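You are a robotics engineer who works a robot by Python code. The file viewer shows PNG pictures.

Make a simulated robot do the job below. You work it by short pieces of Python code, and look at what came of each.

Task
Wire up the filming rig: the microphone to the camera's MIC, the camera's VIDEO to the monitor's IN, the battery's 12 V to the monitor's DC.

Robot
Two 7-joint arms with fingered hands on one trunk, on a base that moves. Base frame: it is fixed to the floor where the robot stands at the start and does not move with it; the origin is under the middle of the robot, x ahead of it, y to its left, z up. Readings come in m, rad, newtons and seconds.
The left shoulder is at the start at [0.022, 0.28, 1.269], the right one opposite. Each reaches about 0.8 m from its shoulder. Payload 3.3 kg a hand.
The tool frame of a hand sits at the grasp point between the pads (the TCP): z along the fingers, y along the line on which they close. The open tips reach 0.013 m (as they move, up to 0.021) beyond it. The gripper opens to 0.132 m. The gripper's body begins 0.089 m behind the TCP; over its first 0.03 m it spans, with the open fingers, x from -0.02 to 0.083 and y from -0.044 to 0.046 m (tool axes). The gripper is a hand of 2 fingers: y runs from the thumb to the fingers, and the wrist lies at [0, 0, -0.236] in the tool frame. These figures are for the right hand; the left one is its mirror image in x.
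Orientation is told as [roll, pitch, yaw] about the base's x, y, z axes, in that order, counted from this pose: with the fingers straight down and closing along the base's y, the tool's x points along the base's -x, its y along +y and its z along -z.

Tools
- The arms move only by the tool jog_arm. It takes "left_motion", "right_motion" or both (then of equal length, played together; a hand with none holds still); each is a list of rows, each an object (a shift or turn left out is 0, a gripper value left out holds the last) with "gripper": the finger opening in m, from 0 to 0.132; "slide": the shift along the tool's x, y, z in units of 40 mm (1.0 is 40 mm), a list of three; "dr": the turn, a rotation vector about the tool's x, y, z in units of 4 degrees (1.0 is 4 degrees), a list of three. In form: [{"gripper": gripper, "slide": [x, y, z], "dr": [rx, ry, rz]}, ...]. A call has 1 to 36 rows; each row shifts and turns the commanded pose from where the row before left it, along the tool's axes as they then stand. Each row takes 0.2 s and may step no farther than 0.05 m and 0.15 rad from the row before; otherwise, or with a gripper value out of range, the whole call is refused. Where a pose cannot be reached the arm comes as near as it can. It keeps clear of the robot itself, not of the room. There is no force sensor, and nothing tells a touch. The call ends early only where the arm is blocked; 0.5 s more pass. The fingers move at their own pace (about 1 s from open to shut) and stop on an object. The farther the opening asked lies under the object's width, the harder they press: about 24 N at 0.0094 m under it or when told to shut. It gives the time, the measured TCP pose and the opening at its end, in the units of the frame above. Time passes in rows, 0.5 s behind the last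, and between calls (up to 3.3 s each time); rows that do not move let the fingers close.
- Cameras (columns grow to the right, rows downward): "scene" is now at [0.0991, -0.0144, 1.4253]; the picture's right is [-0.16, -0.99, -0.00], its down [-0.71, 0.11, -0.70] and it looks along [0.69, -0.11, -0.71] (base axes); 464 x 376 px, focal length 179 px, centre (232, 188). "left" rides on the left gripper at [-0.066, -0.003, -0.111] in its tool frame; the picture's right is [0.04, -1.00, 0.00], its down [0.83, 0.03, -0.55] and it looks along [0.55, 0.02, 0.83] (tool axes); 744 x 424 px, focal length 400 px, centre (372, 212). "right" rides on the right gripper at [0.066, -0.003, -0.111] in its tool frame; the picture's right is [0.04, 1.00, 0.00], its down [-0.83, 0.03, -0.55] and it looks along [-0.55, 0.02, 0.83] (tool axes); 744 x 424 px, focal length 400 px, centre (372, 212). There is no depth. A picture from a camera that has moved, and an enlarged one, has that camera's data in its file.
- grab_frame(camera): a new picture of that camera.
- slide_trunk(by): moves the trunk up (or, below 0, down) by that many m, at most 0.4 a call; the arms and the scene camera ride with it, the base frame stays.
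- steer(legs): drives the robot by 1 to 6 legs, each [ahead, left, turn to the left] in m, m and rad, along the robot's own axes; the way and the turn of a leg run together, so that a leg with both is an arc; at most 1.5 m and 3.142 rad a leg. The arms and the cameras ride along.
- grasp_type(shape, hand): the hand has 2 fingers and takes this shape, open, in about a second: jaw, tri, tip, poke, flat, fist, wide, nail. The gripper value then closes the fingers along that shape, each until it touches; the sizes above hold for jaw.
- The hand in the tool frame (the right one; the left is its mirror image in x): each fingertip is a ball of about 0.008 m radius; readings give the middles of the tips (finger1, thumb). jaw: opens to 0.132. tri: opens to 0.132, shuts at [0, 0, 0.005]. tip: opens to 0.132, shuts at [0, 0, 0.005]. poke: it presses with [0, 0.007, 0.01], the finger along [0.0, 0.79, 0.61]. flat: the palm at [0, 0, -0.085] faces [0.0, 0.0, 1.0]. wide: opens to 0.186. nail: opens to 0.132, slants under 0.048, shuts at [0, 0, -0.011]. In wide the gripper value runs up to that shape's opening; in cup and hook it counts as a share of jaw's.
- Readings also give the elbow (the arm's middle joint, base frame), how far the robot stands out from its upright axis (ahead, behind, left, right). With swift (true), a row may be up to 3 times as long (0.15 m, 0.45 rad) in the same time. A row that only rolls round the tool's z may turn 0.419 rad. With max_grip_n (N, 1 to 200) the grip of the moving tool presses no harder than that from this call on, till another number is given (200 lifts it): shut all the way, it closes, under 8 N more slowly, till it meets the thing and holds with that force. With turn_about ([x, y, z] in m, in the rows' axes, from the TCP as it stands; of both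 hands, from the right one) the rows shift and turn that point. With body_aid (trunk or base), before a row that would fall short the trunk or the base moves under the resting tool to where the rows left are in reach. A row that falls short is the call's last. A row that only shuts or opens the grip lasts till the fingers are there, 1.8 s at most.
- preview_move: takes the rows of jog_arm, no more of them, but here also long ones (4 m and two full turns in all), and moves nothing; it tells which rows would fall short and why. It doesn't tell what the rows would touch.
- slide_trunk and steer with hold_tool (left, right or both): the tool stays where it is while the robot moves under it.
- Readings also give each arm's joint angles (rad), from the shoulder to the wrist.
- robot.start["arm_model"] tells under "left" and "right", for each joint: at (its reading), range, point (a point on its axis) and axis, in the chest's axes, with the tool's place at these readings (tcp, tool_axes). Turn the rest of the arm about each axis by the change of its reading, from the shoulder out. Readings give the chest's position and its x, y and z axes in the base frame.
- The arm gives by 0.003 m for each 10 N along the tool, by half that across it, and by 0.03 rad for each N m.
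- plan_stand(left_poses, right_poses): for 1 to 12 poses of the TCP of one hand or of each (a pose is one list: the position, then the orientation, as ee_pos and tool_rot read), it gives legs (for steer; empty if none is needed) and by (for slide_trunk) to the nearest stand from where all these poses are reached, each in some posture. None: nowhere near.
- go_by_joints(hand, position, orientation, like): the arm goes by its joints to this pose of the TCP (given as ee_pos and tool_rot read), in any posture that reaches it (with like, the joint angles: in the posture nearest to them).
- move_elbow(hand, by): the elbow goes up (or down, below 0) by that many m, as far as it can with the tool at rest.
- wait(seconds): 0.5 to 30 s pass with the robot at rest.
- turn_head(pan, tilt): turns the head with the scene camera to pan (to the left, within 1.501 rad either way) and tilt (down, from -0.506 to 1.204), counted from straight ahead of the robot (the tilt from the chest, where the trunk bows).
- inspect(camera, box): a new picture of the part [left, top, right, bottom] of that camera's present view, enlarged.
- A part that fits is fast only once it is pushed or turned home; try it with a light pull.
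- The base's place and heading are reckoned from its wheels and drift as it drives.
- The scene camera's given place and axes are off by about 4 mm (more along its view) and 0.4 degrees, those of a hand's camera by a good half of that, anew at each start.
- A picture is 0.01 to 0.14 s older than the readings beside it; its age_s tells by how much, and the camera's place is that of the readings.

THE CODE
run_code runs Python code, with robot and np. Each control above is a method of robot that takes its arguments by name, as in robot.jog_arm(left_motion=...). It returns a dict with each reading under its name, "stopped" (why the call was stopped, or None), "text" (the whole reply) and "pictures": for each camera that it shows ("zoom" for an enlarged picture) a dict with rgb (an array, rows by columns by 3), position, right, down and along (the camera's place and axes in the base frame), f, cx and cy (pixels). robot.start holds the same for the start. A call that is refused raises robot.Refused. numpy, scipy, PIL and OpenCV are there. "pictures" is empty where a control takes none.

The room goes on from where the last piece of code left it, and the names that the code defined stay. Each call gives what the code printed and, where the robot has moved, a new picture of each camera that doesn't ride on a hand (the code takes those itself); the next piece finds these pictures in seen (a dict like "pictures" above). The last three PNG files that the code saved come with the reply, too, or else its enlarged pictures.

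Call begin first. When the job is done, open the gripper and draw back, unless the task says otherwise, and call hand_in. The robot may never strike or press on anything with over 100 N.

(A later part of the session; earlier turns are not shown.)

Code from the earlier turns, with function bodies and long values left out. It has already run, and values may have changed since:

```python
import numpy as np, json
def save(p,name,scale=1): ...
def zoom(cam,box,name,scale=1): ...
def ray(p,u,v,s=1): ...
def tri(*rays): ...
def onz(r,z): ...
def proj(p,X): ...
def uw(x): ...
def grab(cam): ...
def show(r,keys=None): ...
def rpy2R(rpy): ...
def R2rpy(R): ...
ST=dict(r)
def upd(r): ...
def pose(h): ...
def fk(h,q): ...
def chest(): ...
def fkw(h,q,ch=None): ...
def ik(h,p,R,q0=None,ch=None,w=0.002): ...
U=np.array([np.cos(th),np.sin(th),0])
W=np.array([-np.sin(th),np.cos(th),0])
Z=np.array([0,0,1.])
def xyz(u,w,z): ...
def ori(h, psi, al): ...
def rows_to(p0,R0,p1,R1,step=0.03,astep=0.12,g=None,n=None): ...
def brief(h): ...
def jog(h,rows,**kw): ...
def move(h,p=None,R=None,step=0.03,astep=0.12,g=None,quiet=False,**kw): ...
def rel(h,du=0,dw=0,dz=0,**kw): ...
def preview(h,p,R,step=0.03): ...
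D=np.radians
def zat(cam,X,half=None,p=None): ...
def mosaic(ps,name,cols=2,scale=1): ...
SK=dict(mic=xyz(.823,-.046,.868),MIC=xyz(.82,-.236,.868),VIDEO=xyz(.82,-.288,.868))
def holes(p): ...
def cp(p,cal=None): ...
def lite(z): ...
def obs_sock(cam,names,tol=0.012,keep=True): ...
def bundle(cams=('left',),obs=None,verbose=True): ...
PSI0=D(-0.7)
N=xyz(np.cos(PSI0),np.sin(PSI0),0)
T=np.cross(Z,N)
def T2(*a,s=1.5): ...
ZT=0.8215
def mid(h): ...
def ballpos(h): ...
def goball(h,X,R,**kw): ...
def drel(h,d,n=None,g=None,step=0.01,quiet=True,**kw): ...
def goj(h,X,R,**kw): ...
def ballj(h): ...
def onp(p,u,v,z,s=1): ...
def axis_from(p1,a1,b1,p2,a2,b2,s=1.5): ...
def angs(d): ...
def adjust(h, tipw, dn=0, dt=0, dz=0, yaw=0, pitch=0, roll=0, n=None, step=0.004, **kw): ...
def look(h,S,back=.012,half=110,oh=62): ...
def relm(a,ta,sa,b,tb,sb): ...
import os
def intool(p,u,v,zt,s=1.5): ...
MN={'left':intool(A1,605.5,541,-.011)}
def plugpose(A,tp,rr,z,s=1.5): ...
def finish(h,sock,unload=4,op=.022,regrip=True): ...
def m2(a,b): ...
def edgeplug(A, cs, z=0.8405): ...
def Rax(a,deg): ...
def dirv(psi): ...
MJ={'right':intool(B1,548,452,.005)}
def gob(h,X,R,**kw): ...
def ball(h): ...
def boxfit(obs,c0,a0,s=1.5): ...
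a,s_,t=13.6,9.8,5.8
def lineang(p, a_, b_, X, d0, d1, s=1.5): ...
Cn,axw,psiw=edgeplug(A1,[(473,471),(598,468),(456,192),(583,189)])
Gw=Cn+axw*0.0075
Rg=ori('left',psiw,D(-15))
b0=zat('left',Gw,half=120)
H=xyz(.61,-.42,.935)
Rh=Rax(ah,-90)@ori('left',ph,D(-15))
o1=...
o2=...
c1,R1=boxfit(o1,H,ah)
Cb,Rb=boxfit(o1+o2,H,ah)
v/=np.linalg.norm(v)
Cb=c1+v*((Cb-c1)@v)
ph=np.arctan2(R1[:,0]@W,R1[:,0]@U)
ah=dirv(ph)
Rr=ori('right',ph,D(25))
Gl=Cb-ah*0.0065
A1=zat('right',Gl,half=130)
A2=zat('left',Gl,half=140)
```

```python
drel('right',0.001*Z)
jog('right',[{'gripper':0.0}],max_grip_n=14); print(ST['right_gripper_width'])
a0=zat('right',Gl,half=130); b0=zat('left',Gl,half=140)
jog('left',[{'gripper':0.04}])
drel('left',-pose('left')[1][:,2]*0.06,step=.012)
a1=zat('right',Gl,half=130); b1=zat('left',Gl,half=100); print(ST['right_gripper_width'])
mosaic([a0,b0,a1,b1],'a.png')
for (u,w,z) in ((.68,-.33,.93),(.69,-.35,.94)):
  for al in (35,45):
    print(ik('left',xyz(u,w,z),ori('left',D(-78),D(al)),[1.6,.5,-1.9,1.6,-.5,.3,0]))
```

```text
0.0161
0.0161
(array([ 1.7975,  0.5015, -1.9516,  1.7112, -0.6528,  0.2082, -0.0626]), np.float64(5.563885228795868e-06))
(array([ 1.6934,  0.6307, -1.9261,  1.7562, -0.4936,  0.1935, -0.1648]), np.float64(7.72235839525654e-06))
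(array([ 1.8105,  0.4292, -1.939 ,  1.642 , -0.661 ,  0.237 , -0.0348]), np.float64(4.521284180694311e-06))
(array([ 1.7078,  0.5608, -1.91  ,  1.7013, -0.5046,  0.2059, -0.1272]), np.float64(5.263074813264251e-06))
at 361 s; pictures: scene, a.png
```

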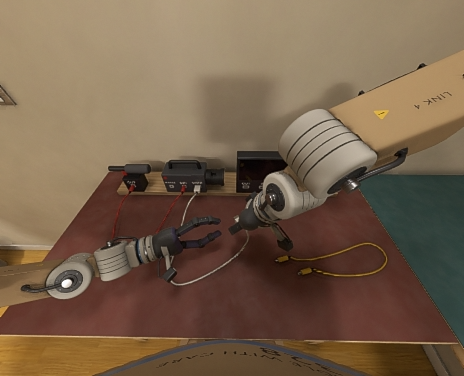

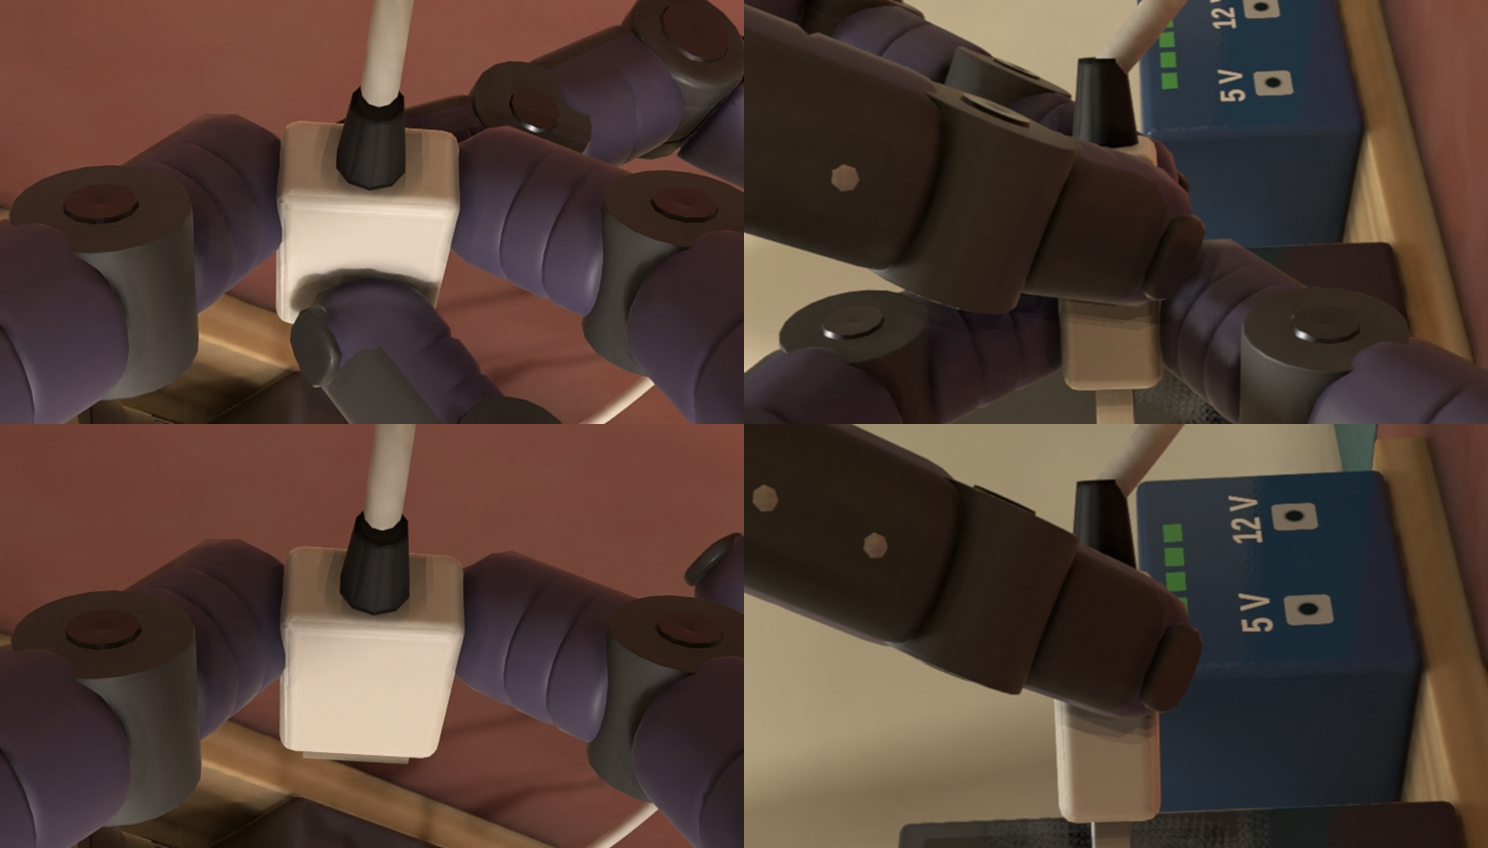

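```python
move('left',xyz(.58,-.30,.97),Rax(dirv(D(0)),-55)@ori('left',D(0),D(-15)),step=.02,astep=.12)
Ri=ori('right',PSI0,D(24))
gob('right',xyz(.68,-.49,.905),ori('right',D(15),D(25)),step=.02,astep=.1)
gob('right',SK['IN']-N*0.047,Ri,step=.02,astep=.1)
move('left',xyz(.63,-.30,.97),ori('left',D(-50),D(30)),g=.07)
move('left',xyz(.70,-.33,.91),ori('left',D(-80),D(45)))
za,zb=look('right',SK['IN'],back=.022,half=150)
```

```text
left uwz [ 0.5793 -0.2987  0.9694] rpy [  55.9   -8.8 -192.2] g 0.0406 q [1.562, 0.824, -1.681, 1.805, -0.733, 0.677, 1.082] t 362.9 stopped None
right uwz [ 0.679  -0.4927  0.9085] rpy [ -0.1 -24.9  15.1] g 0.0161 q [1.908, 0.188, -1.99, 1.909, -1.079, -0.26, 1.435] t 364.7 stopped None
right uwz [ 0.7457 -0.5106  0.8781] rpy [  0.2 -24.   -0.8] g 0.0161 q [1.815, 0.101, -2.051, 1.52, -1.065, -0.18, 1.442] t 365.9 stopped None
left uwz [ 0.6295 -0.3001  0.9686] rpy [  0.1  30.2 129.9] g 0.0692 q [1.895, 0.565, -1.782, 2.194, -0.998, -0.183, 0.737] t 368.6 stopped None
left uwz [ 0.6995 -0.3283  0.9112] rpy [-0.2 45.1 99.9] g 0.0692 q [1.571, 0.604, -1.831, 1.618, -0.555, 0.243, -0.309] t 370.0 stopped None
at 370 s; pictures: scene, a.png, b.png
```

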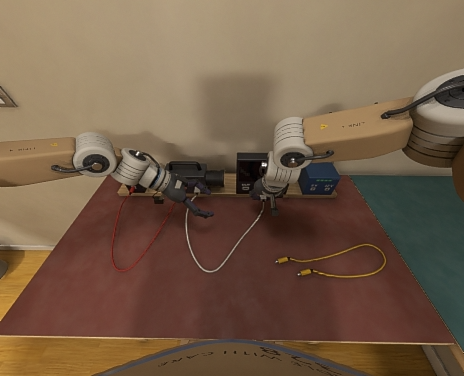

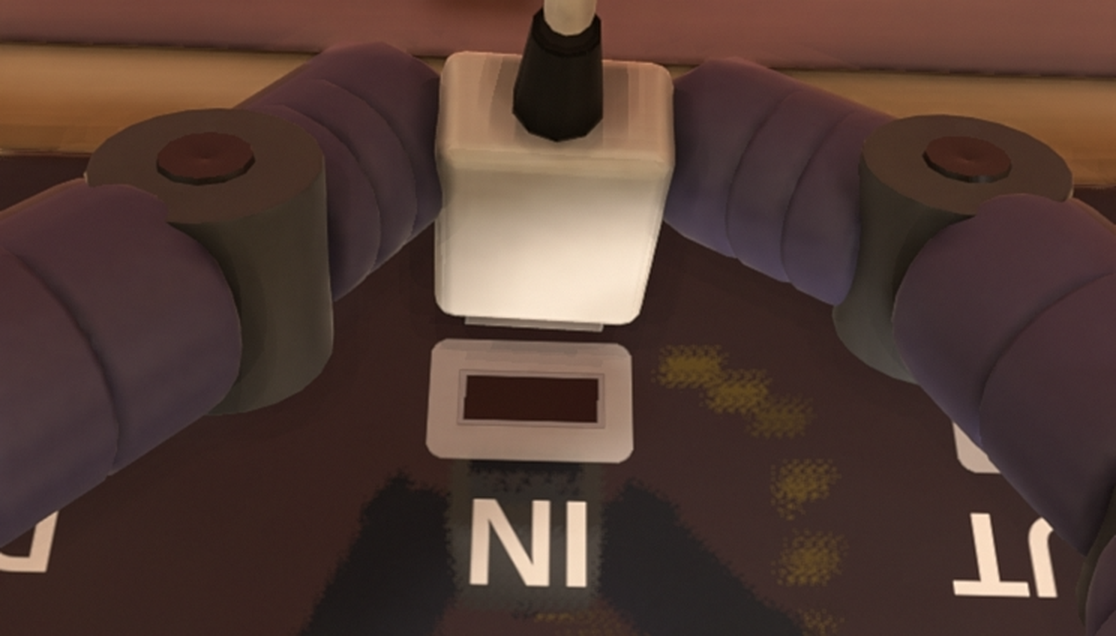

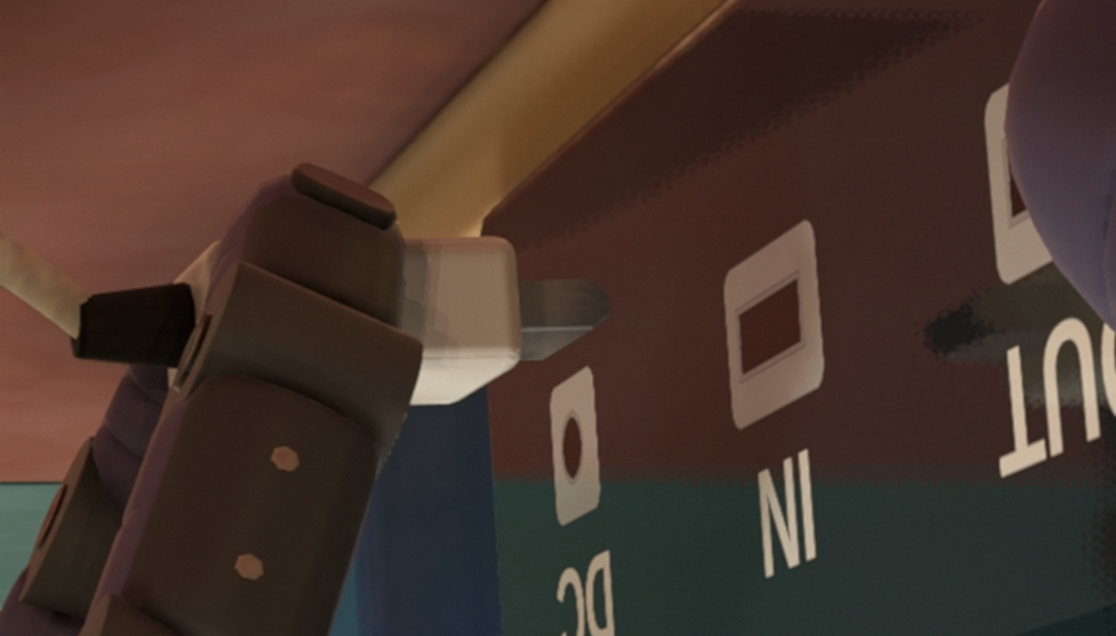

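```python
o1=[(za,(-a,-s_,t),(437,152)),(za,(-a,s_,t),(675,164)),(za,(-a,-s_,-t),(443,52)),(za,(-a,s_,-t),(672,63)),(za,(a,s_,t),(638,325)),(za,(a,-s_,t),(436,315))]
boxfit(o1,ball('right'),N)
print('pitch from side',lineang(zb,(410,238),(500,237),None,N,Z),lineang(zb,(522,280),(592,279),None,N,Z),lineang(zb,(522,328),(594,325),None,N,Z))
print('roll: plug',lineang(za,(452,316),(625,325),None,T,Z),'socket',lineang(za,(440,459),(620,463),None,T,Z),lineang(za,(445,339),(620,344),None,T,Z))
tip,sock=relm(za,(602,322),(598,401),zb,(611,301),(799,310))
```

```text
centre [ 0.7563 -0.51    0.8742] psi -2.3 pitch-up -0.6 roll 0.1 rms 0.24
pitch from side -0.9100786989253484 -0.9759856964783717 -2.3957983713843936
roll: plug 1.4179043624370176 socket -0.389723274482921 -0.10803258608643973
tip-sock mm n,t,z [-16.95  -0.66  -0.76] res 0.26 0.07 sock [ 0.7935 -0.5033  0.8768]
at 370 s; pictures: none, as the robot has not moved
```

```python
tip=tip-T*.0072; sock=sock-T*.00765
tip=adjust('right',tip,dn=14.5,dt=.2,dz=.6,pitch=1,roll=-1.5,yaw=1)
za,zb=look('right',sock,back=.008,half=100)
```

```text
moved mm n,t,z [13.6 -1.7 -0.6] g 0.0161 t 371.0
at 371 s; pictures: scene, a.png, b.png
```

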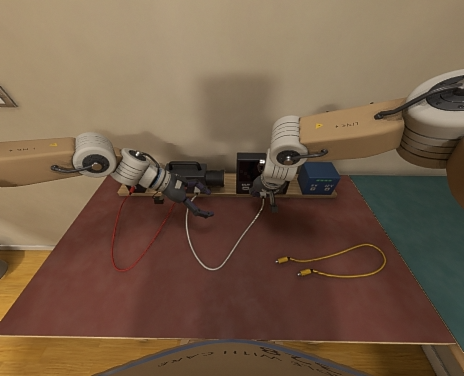

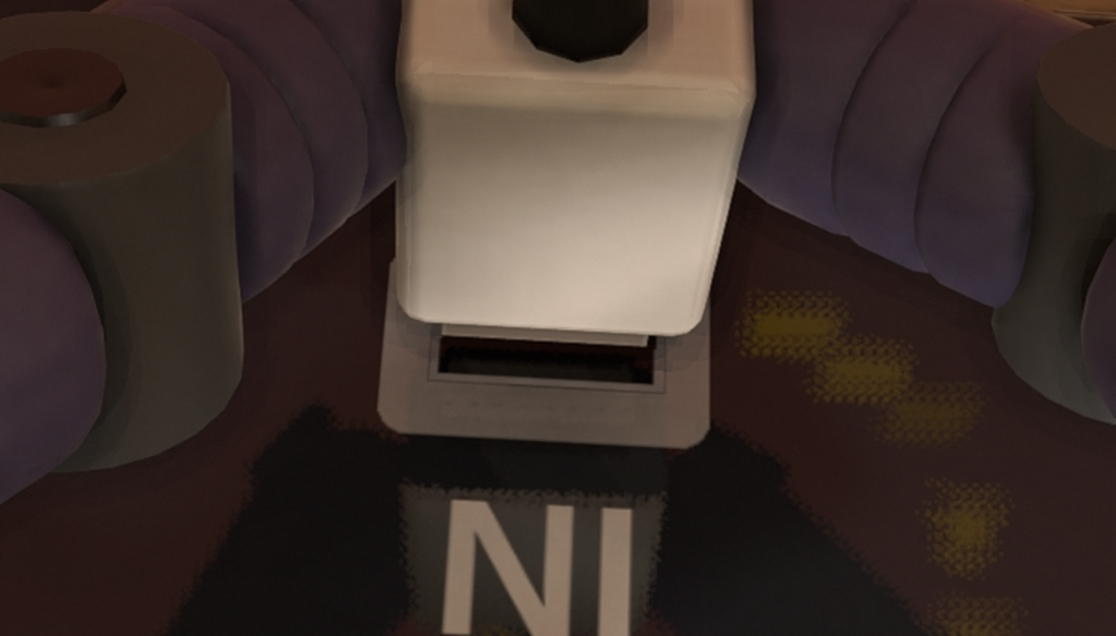

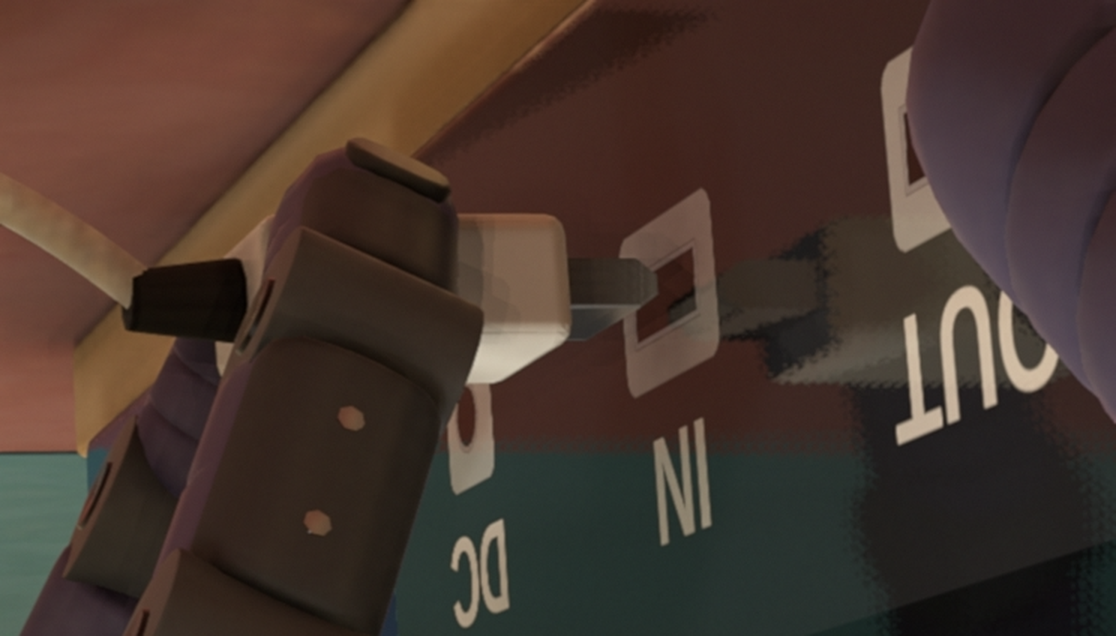

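```python
t_,s__=relm(za,(647,334),(655,350),zb,(658,281),(694,278))
d=(s__-t_)*1000
tip=adjust('right',tip,dn=d@N-1.2,dt=d@T-.45,dz=d[2])
a0,b0=look('right',sock,back=.008,half=100)
tip=adjust('right',tip,dn=4.5,step=.0015)
za,zb=look('right',sock,back=.008,half=100)
mosaic([a0,b0,za,zb],'a.png'); os.remove('b.png')
```

```text
tip-sock mm n,t,z [-2.98 -0.8   0.24] res 0.19 0.03 sock [ 0.7942 -0.5025  0.8764]
moved mm n,t,z [ 1.1 -0.5 -0.6] g 0.0161 t 371.4
moved mm n,t,z [4.9 0.6 0.7] g 0.0161 t 372.4
at 372 s; pictures: scene, a.png
```

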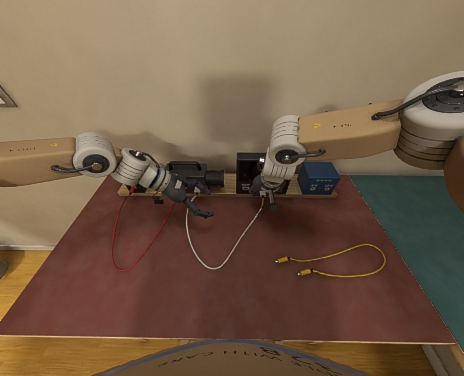

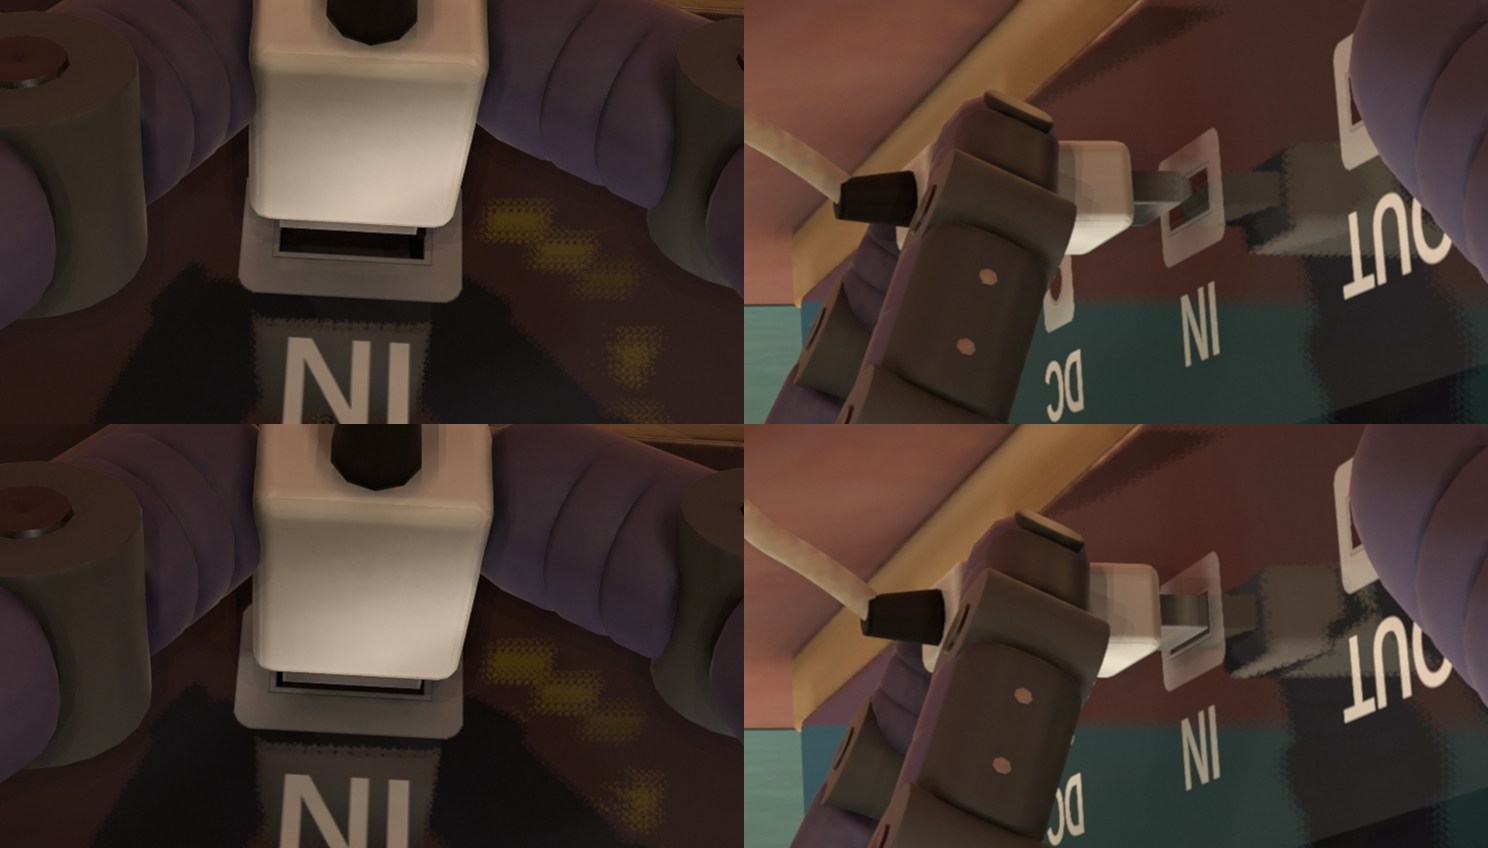

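```python
jog('right',[{'gripper':0.0}],max_grip_n=22); print(ST['right_gripper_width'])
tip=adjust('right',tip,dn=6,dz=.2,step=.0015)
a0,b0=look('right',sock,back=.008,half=100)
tip=adjust('right',tip,dn=4.5,step=.0015)
za,zb=look('right',sock,back=.008,half=100)
mosaic([a0,b0,za,zb],'a.png'); os.remove('b.png')
```

```text
0.0159
moved mm n,t,z [ 2.2  0.8 -1.5] g 0.0157 t 374.2
moved mm n,t,z [ 4.9 -0.4  1.1] g 0.0157 t 375.0
at 375 s; pictures: scene, a.png
```

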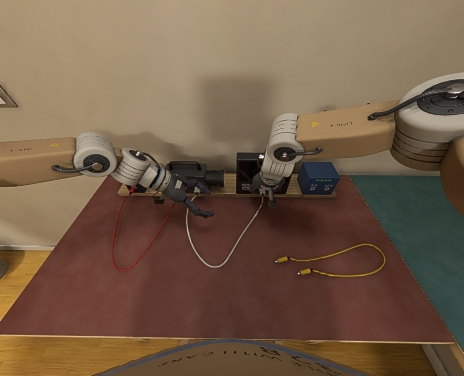

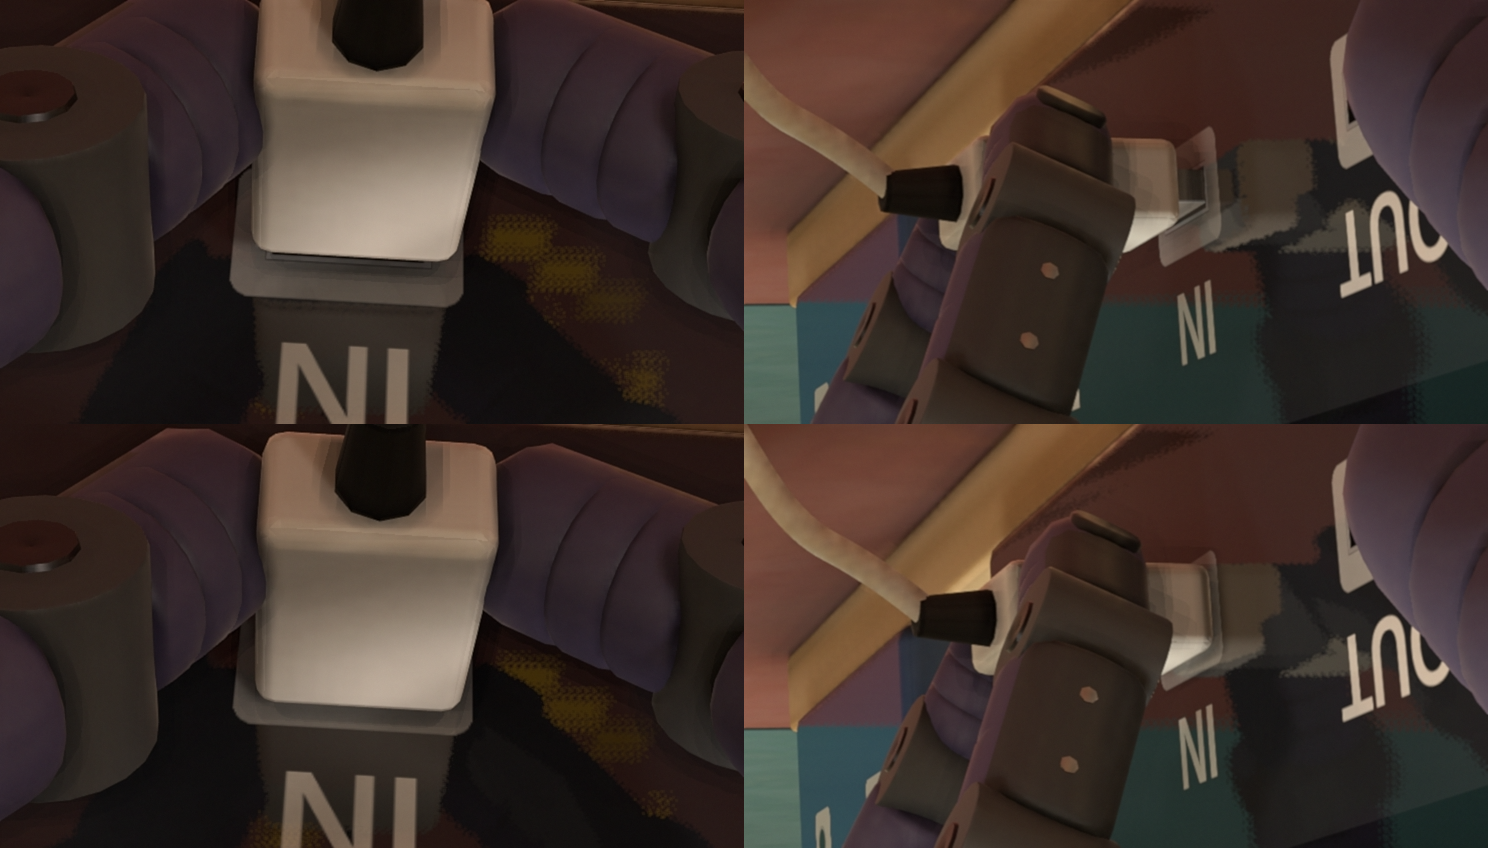

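```python
tip=adjust('right',tip,dn=1.5,step=.0015)
finish('right',sock,unload=4.5,op=.03)
```

```text
moved mm n,t,z [ 0.4 -0.1  0. ] g 0.0157 t 375.4
moved mm n,t,z [-0.8 -0.2  0.6] g 0.0157 t 375.8
moved mm n,t,z [0.3 0.7 0. ] g 0.0157 t 376.5
moved mm n,t,z [-4.2 -1.9  0.4] g 0.0147 t 379.2
moved mm n,t,z [-16.1   0.8  33.9] g 0.03 t 381.6
at 382 s; pictures: scene, a.png
```

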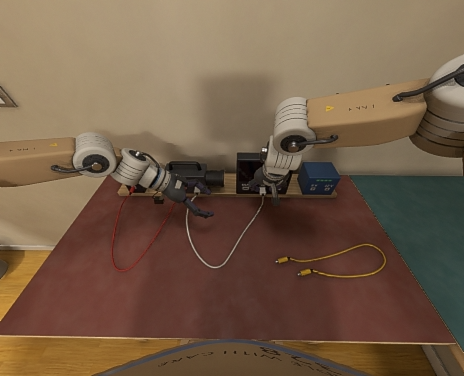

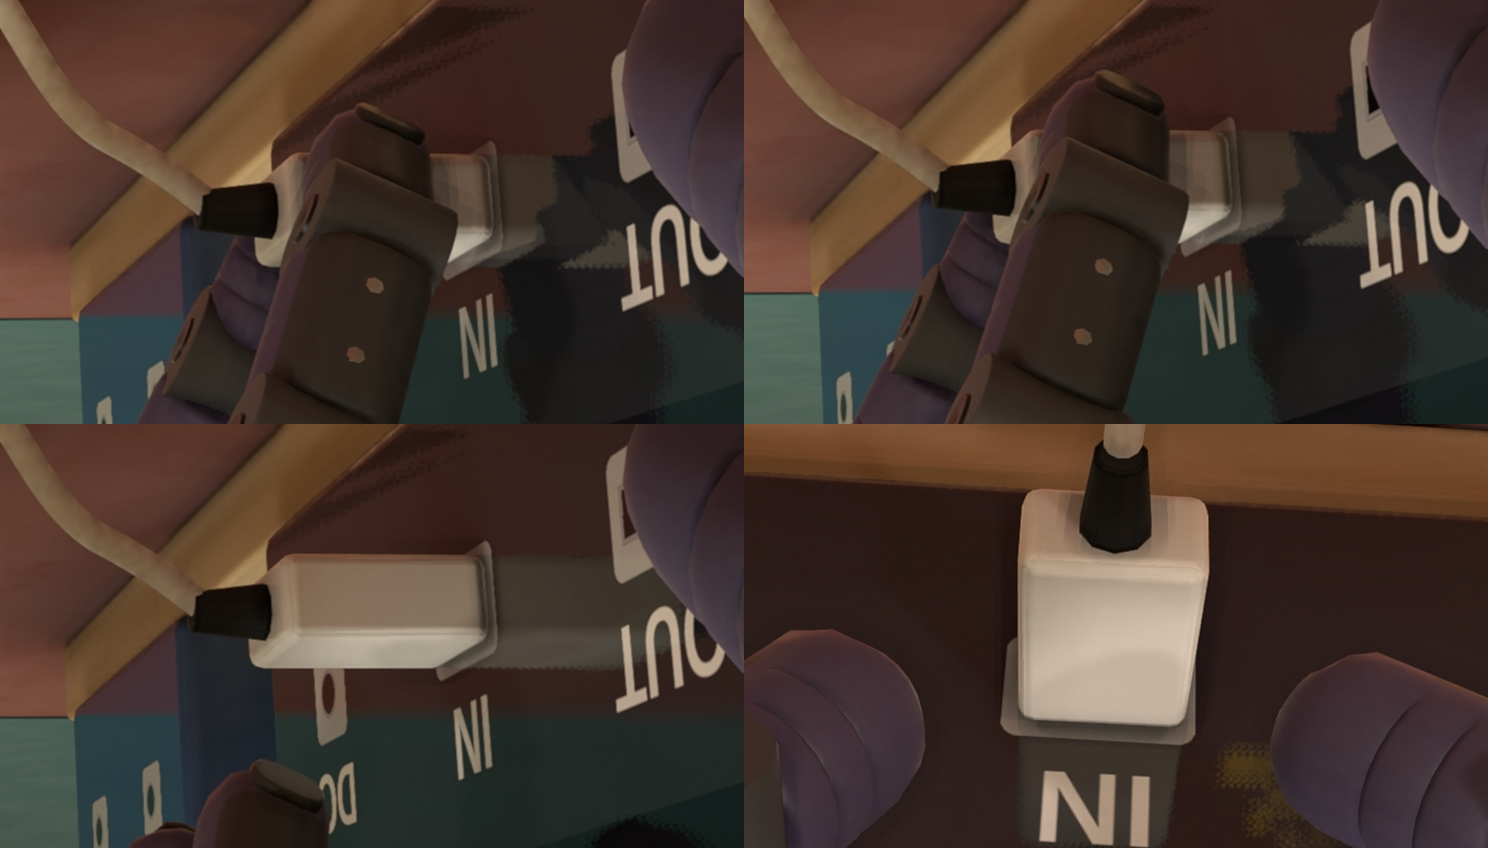

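```python
move('right',xyz(.66,-.58,.95),ori('right',D(30),D(10)))
move('right',xyz(.55,-.60,.89),ori('right',D(90),D(0)),g=.06)
A1=zat('right',xyz(.545,-.575,.828),half=130); save(A1,'a.png',1.5)
save(grab('left'),'b.png',1.3)
```

```text
right uwz [ 0.661  -0.579   0.9508] rpy [ 0.1 -9.9 30.1] g 0.0297 q [2.019, 0.449, -1.976, 1.864, -1.143, 0.169, 0.894] t 383.0 stopped None
right uwz [ 0.5499 -0.6012  0.8898] rpy [-0.1  0.1 90. ] g 0.0597 q [1.997, 0.438, -2.082, 2.206, -1.096, 0.096, 0.136] t 385.7 stopped None
at 386 s; pictures: scene, a.png, b.png
```

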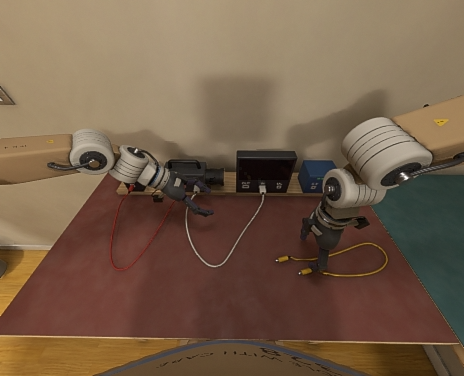

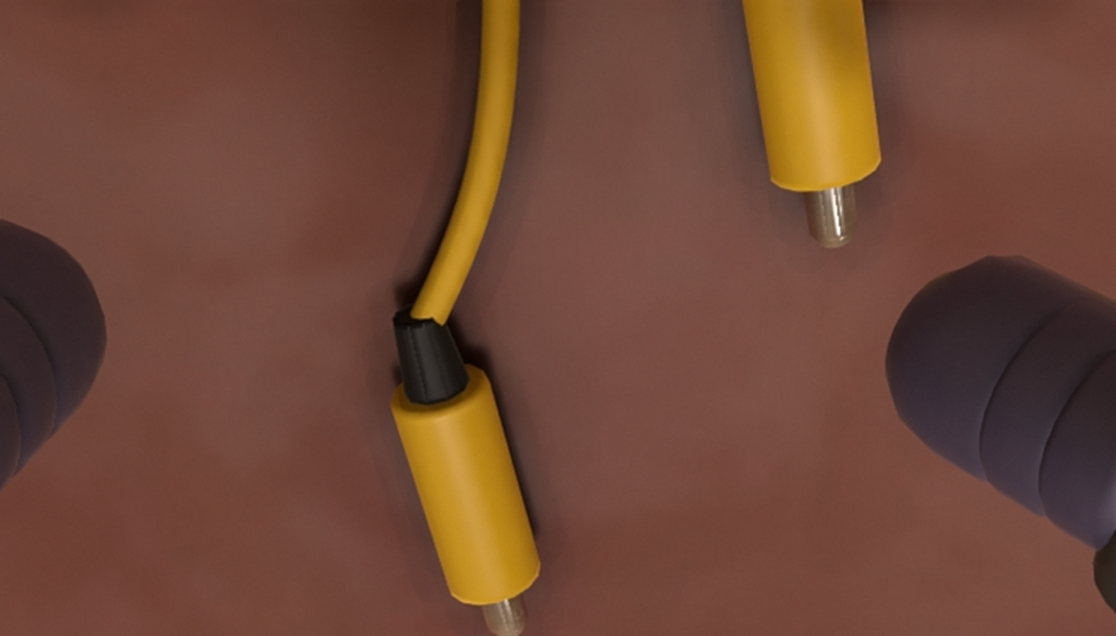

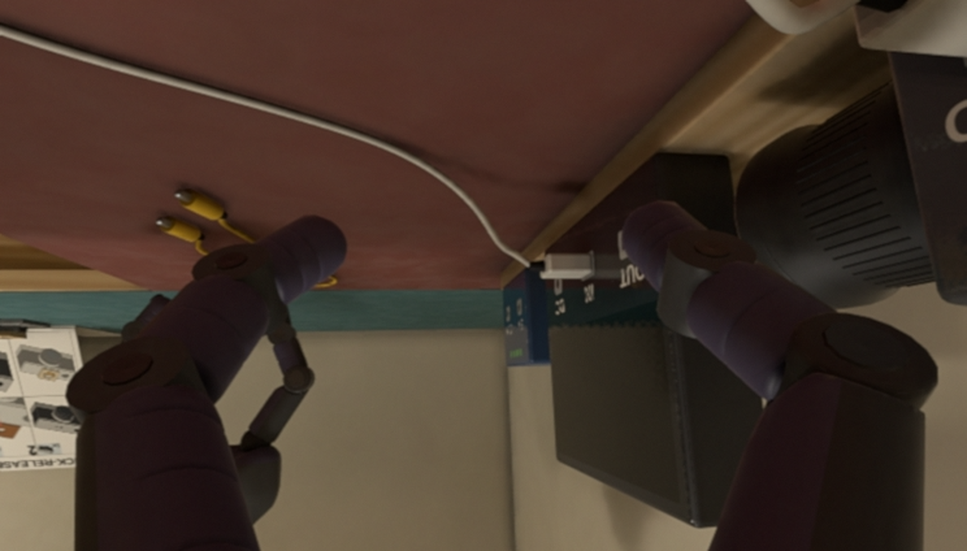

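```python
tip,rear,ax,psi=plugpose(A1,(507,628),(438,388),.8278)
front=onp(A1,495,575,.8278,1.5); print('body',np.linalg.norm(front-rear),'dia',np.linalg.norm(onp(A1,421,491,.8278,1.5)-onp(A1,515,470,.8278,1.5)))
print('near tip',uw(onp(A1,833,240,.8278,1.5)))
Pl=grab('left'); Pl['cam']='left'
for e in ((700,526),(557,459)):
    o,d=ray(cp(Pl),*e,1.3); print('monitor top front',uw(o+d*((SK['IN']-o)@N)/(d@N)))
upd(robot.grasp_type(shape='nail',hand='right')); jog('right',[{'gripper':0.023}])
G=rear+ax*0.009; G[2]=ZT; Rg=ori('right',psi,0)
move('right',G+0.03*Z,Rg)
B1=zat('right',G+.012*Z,half=130); save(B1,'a.png',1.5)
```

```text
tip [ 0.5481 -0.5282  0.8278] rear [ 0.5573 -0.5632  0.8278] L 0.0362294212260195 psi 104.8175850682182
body 0.0277260640843531 dia 0.011735545944807087
near tip [ 0.5142 -0.5837  0.8278]
monitor top front [ 0.7977 -0.4164  1.0026]
monitor top front [ 0.7953 -0.61    1.0029]
right uwz [ 0.5543 -0.5523  0.8521] rpy [ -0.1   0.  104.6] g 0.0229 q [1.873, 0.255, -2.091, 2.065, -1.054, 0.028, -0.073] t 390.6 stopped None
at 391 s; pictures: scene, a.png
```

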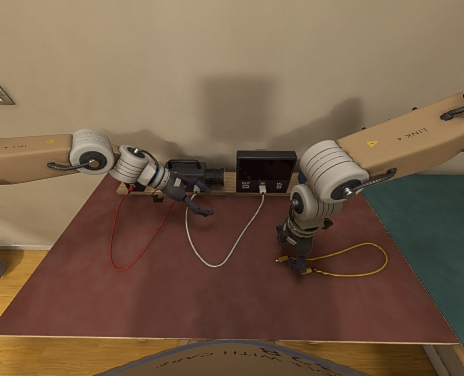

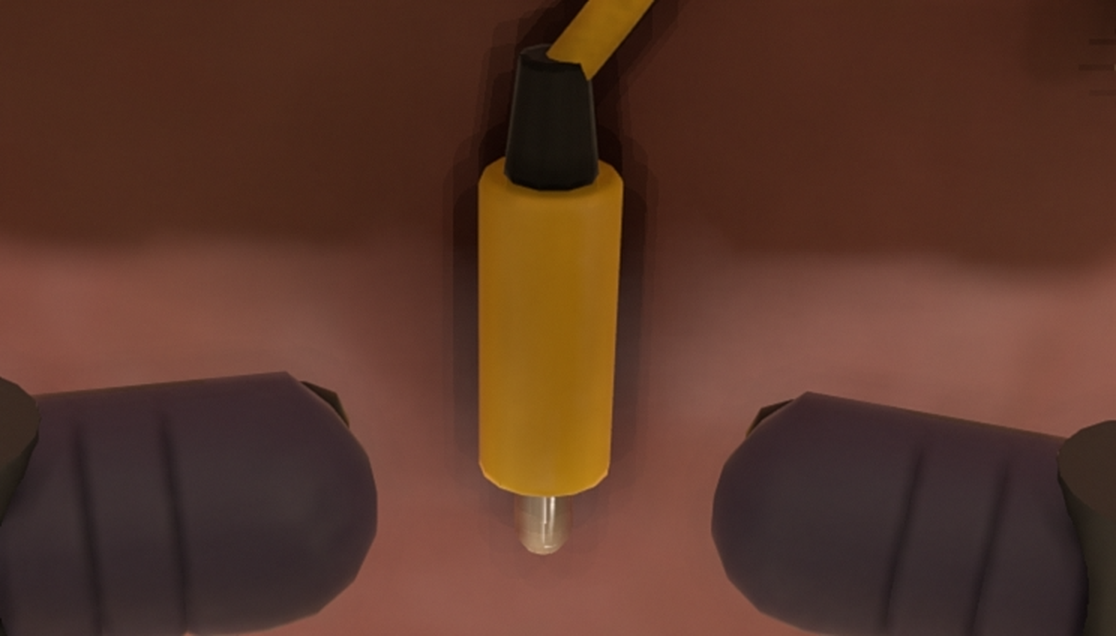

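```python
MN['right']=intool(B1,544,510,-.011); print(MN); MN['right'][2]=0
tip,rear,ax,psi=plugpose(B1,(543,543),(551,177),.8278)
G=rear+ax*0.009; G[2]=ZT; Rg=ori('right',psi,0); Gt=G-Rg@MN['right']
move('right',Gt+0.005*Z,Rg,step=.007)
drel('right',-0.004*Z); print(uw(pose('right')[0]))
drel('right',Z*(0.8185-pose('right')[0][2])); print(uw(pose('right')[0]))
a0=zat('right',G+.006*Z,half=140)
jog('right',[{'gripper':0.0}],max_grip_n=5); print(ST['right_gripper_width'])
a1=zat('right',G+.006*Z,half=140)
drel('right',0.024*Z,n=3); print(ST['right_gripper_width'],uw(pose('right')[0]))
a2=zat('right',pose('right')[0]+.006*Z,half=140)
mosaic([a0,a1,a2,zat('left',pose('right')[0],half=62)],'a.png')
```

```text
{'left': array([ 0.0005, -0.0023,  0.    ]), 'right': array([ 0.0005,  0.0006, -0.011 ])}
tip [ 0.5467 -0.5273  0.8278] rear [ 0.5565 -0.5625  0.8278] L 0.03651843124027615 psi 105.61039200930026
right uwz [ 0.5553 -0.5537  0.8246] rpy [  0.3   0.1 105.7] g 0.0229 q [1.806, 0.241, -2.126, 2.016, -1.033, -0.021, -0.129] t 391.8 stopped None
[ 0.5555 -0.5538  0.8216]
[ 0.5551 -0.5532  0.8185]
0.0082
0.007 [ 0.5552 -0.5541  0.8428]
at 395 s; pictures: scene, a.png
```

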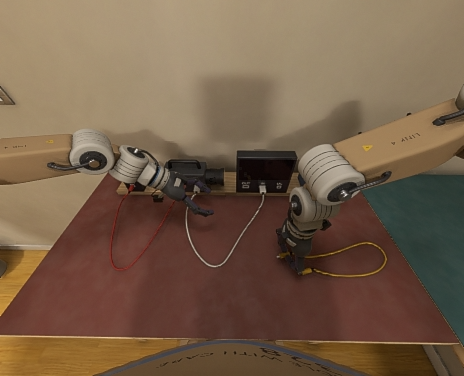

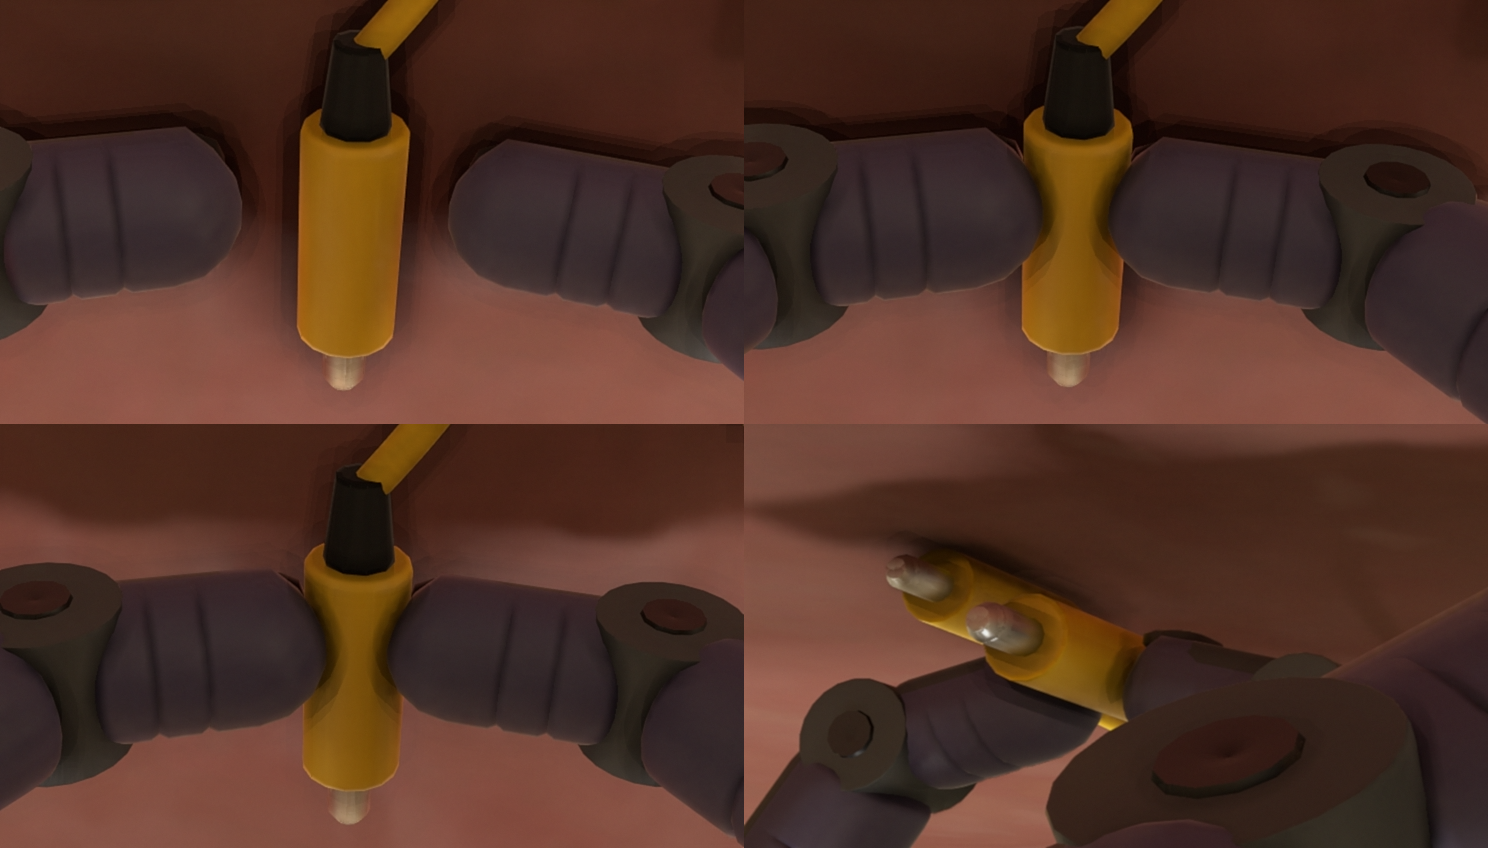

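```python
Ri=ori('right',PSI0,D(1))
move('right',xyz(.64,-.62,.865),ori('right',D(60),0),step=.02,astep=.1)
move('right',xyz(.70,-.70,.868),ori('right',D(20),0),step=.02,astep=.1)
move('right',SK['V12']-N*0.044-0.008*Z-Ri@MN['right'],Ri,step=.02,astep=.1)
move('left',xyz(.70,-.44,.915),ori('left',D(-80),D(48)))
za,zb=look('right',SK['V12'],back=.020,half=150); save(grab('left'),'c.png',1.3)
```

```text
right uwz [ 0.6404 -0.6196  0.8655] rpy [-0.1  0.3 60. ] g 0.007 q [1.862, 0.428, -2.093, 1.747, -1.131, 0.164, 0.253] t 397.1 stopped None
right uwz [ 0.6996 -0.7001  0.8682] rpy [ 0.2 -0.2 20.1] g 0.0069 q [1.838, 0.52, -2.115, 1.412, -1.175, 0.269, 0.546] t 399.0 stopped None
right uwz [ 0.7492 -0.7474  0.8667] rpy [ 0.1 -1.  -0.7] g 0.0066 q [1.768, 0.44, -2.152, 0.988, -1.199, 0.391, 0.6] t 400.8 stopped None
left uwz [ 0.7009 -0.4408  0.9161] rpy [ 0.5 47.8 99.8] g 0.0692 q [1.531, 0.325, -1.751, 1.485, -0.55, 0.155, -0.202] t 402.3 stopped None
at 402 s; pictures: scene, a.png, b.png, c.png
```

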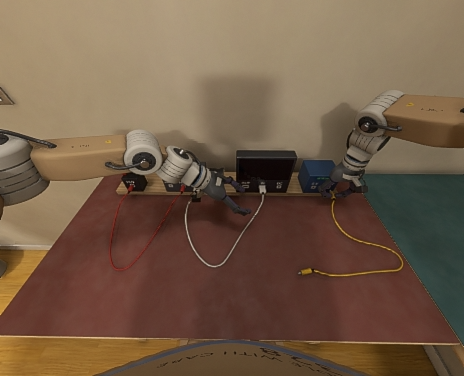

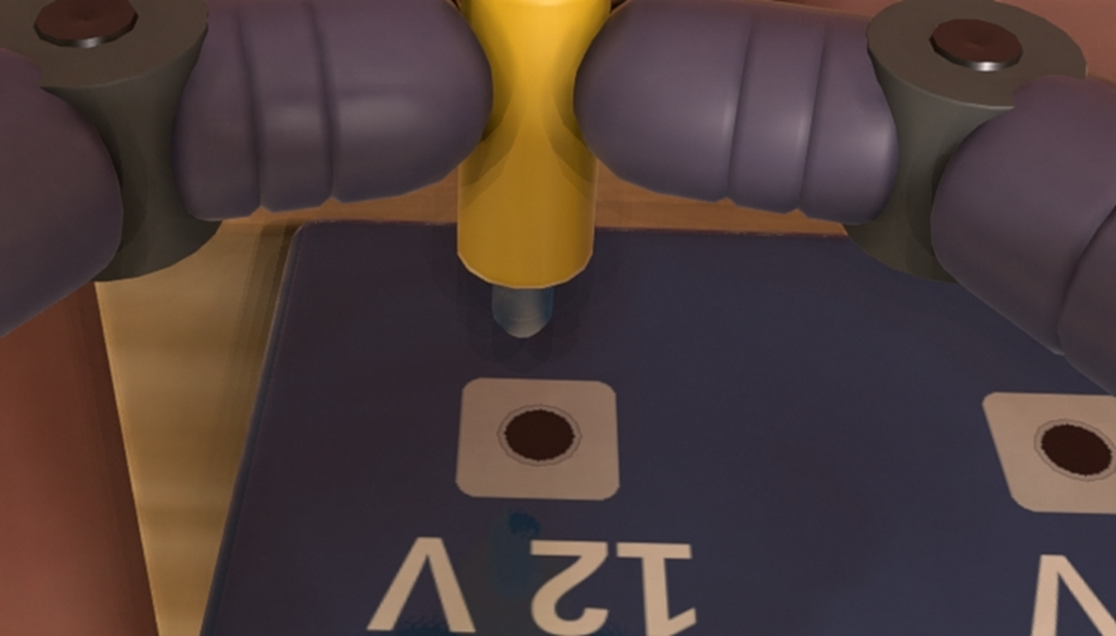

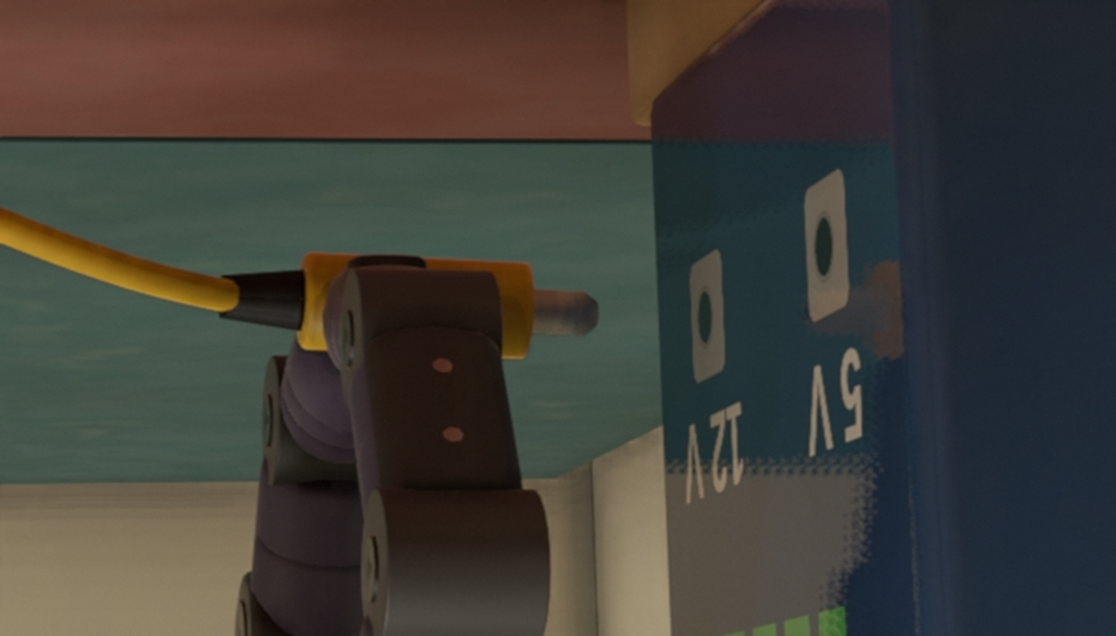

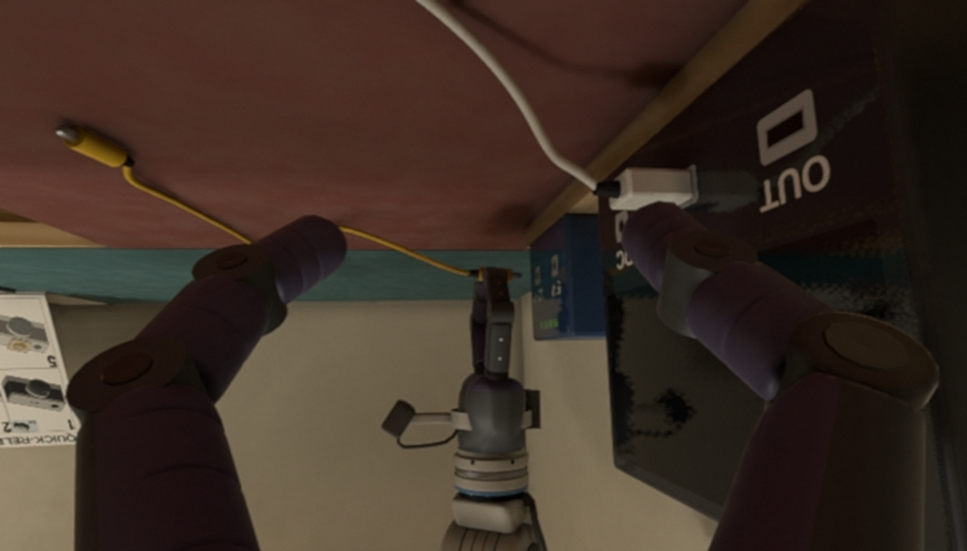

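```python
tip,sock=relm(za,(522,325),(539,435),zb,(598,314),(705,316))
print(angs(axis_from(za,(525,255),(539,5),zb,(530,311),(303,301))))
d=(sock-tip)*1000
preview('right',pose('right')[0]+(sock-tip)+N*0.015,pose('right')[1])
tip=adjust('right',tip,dn=d@N-2.5,dt=d@T,dz=d[2],pitch=-1)
za,zb=look('right',sock)
```

```text
tip-sock mm n,t,z [-13.3   -1.97  -0.67] res 0.66 0.81 sock [ 0.7909 -0.7472  0.8761]
yaw -1.0 pitch-up 2.5
every row is in reach
right fingertips at the last pose, as now bent (base frame): [[0.933, -0.526, 0.878], [0.939, -0.548, 0.879]]
moved mm n,t,z [9.5 0.4 1.4] g 0.0066 t 404.1
at 404 s; pictures: scene, a.png, b.png
```

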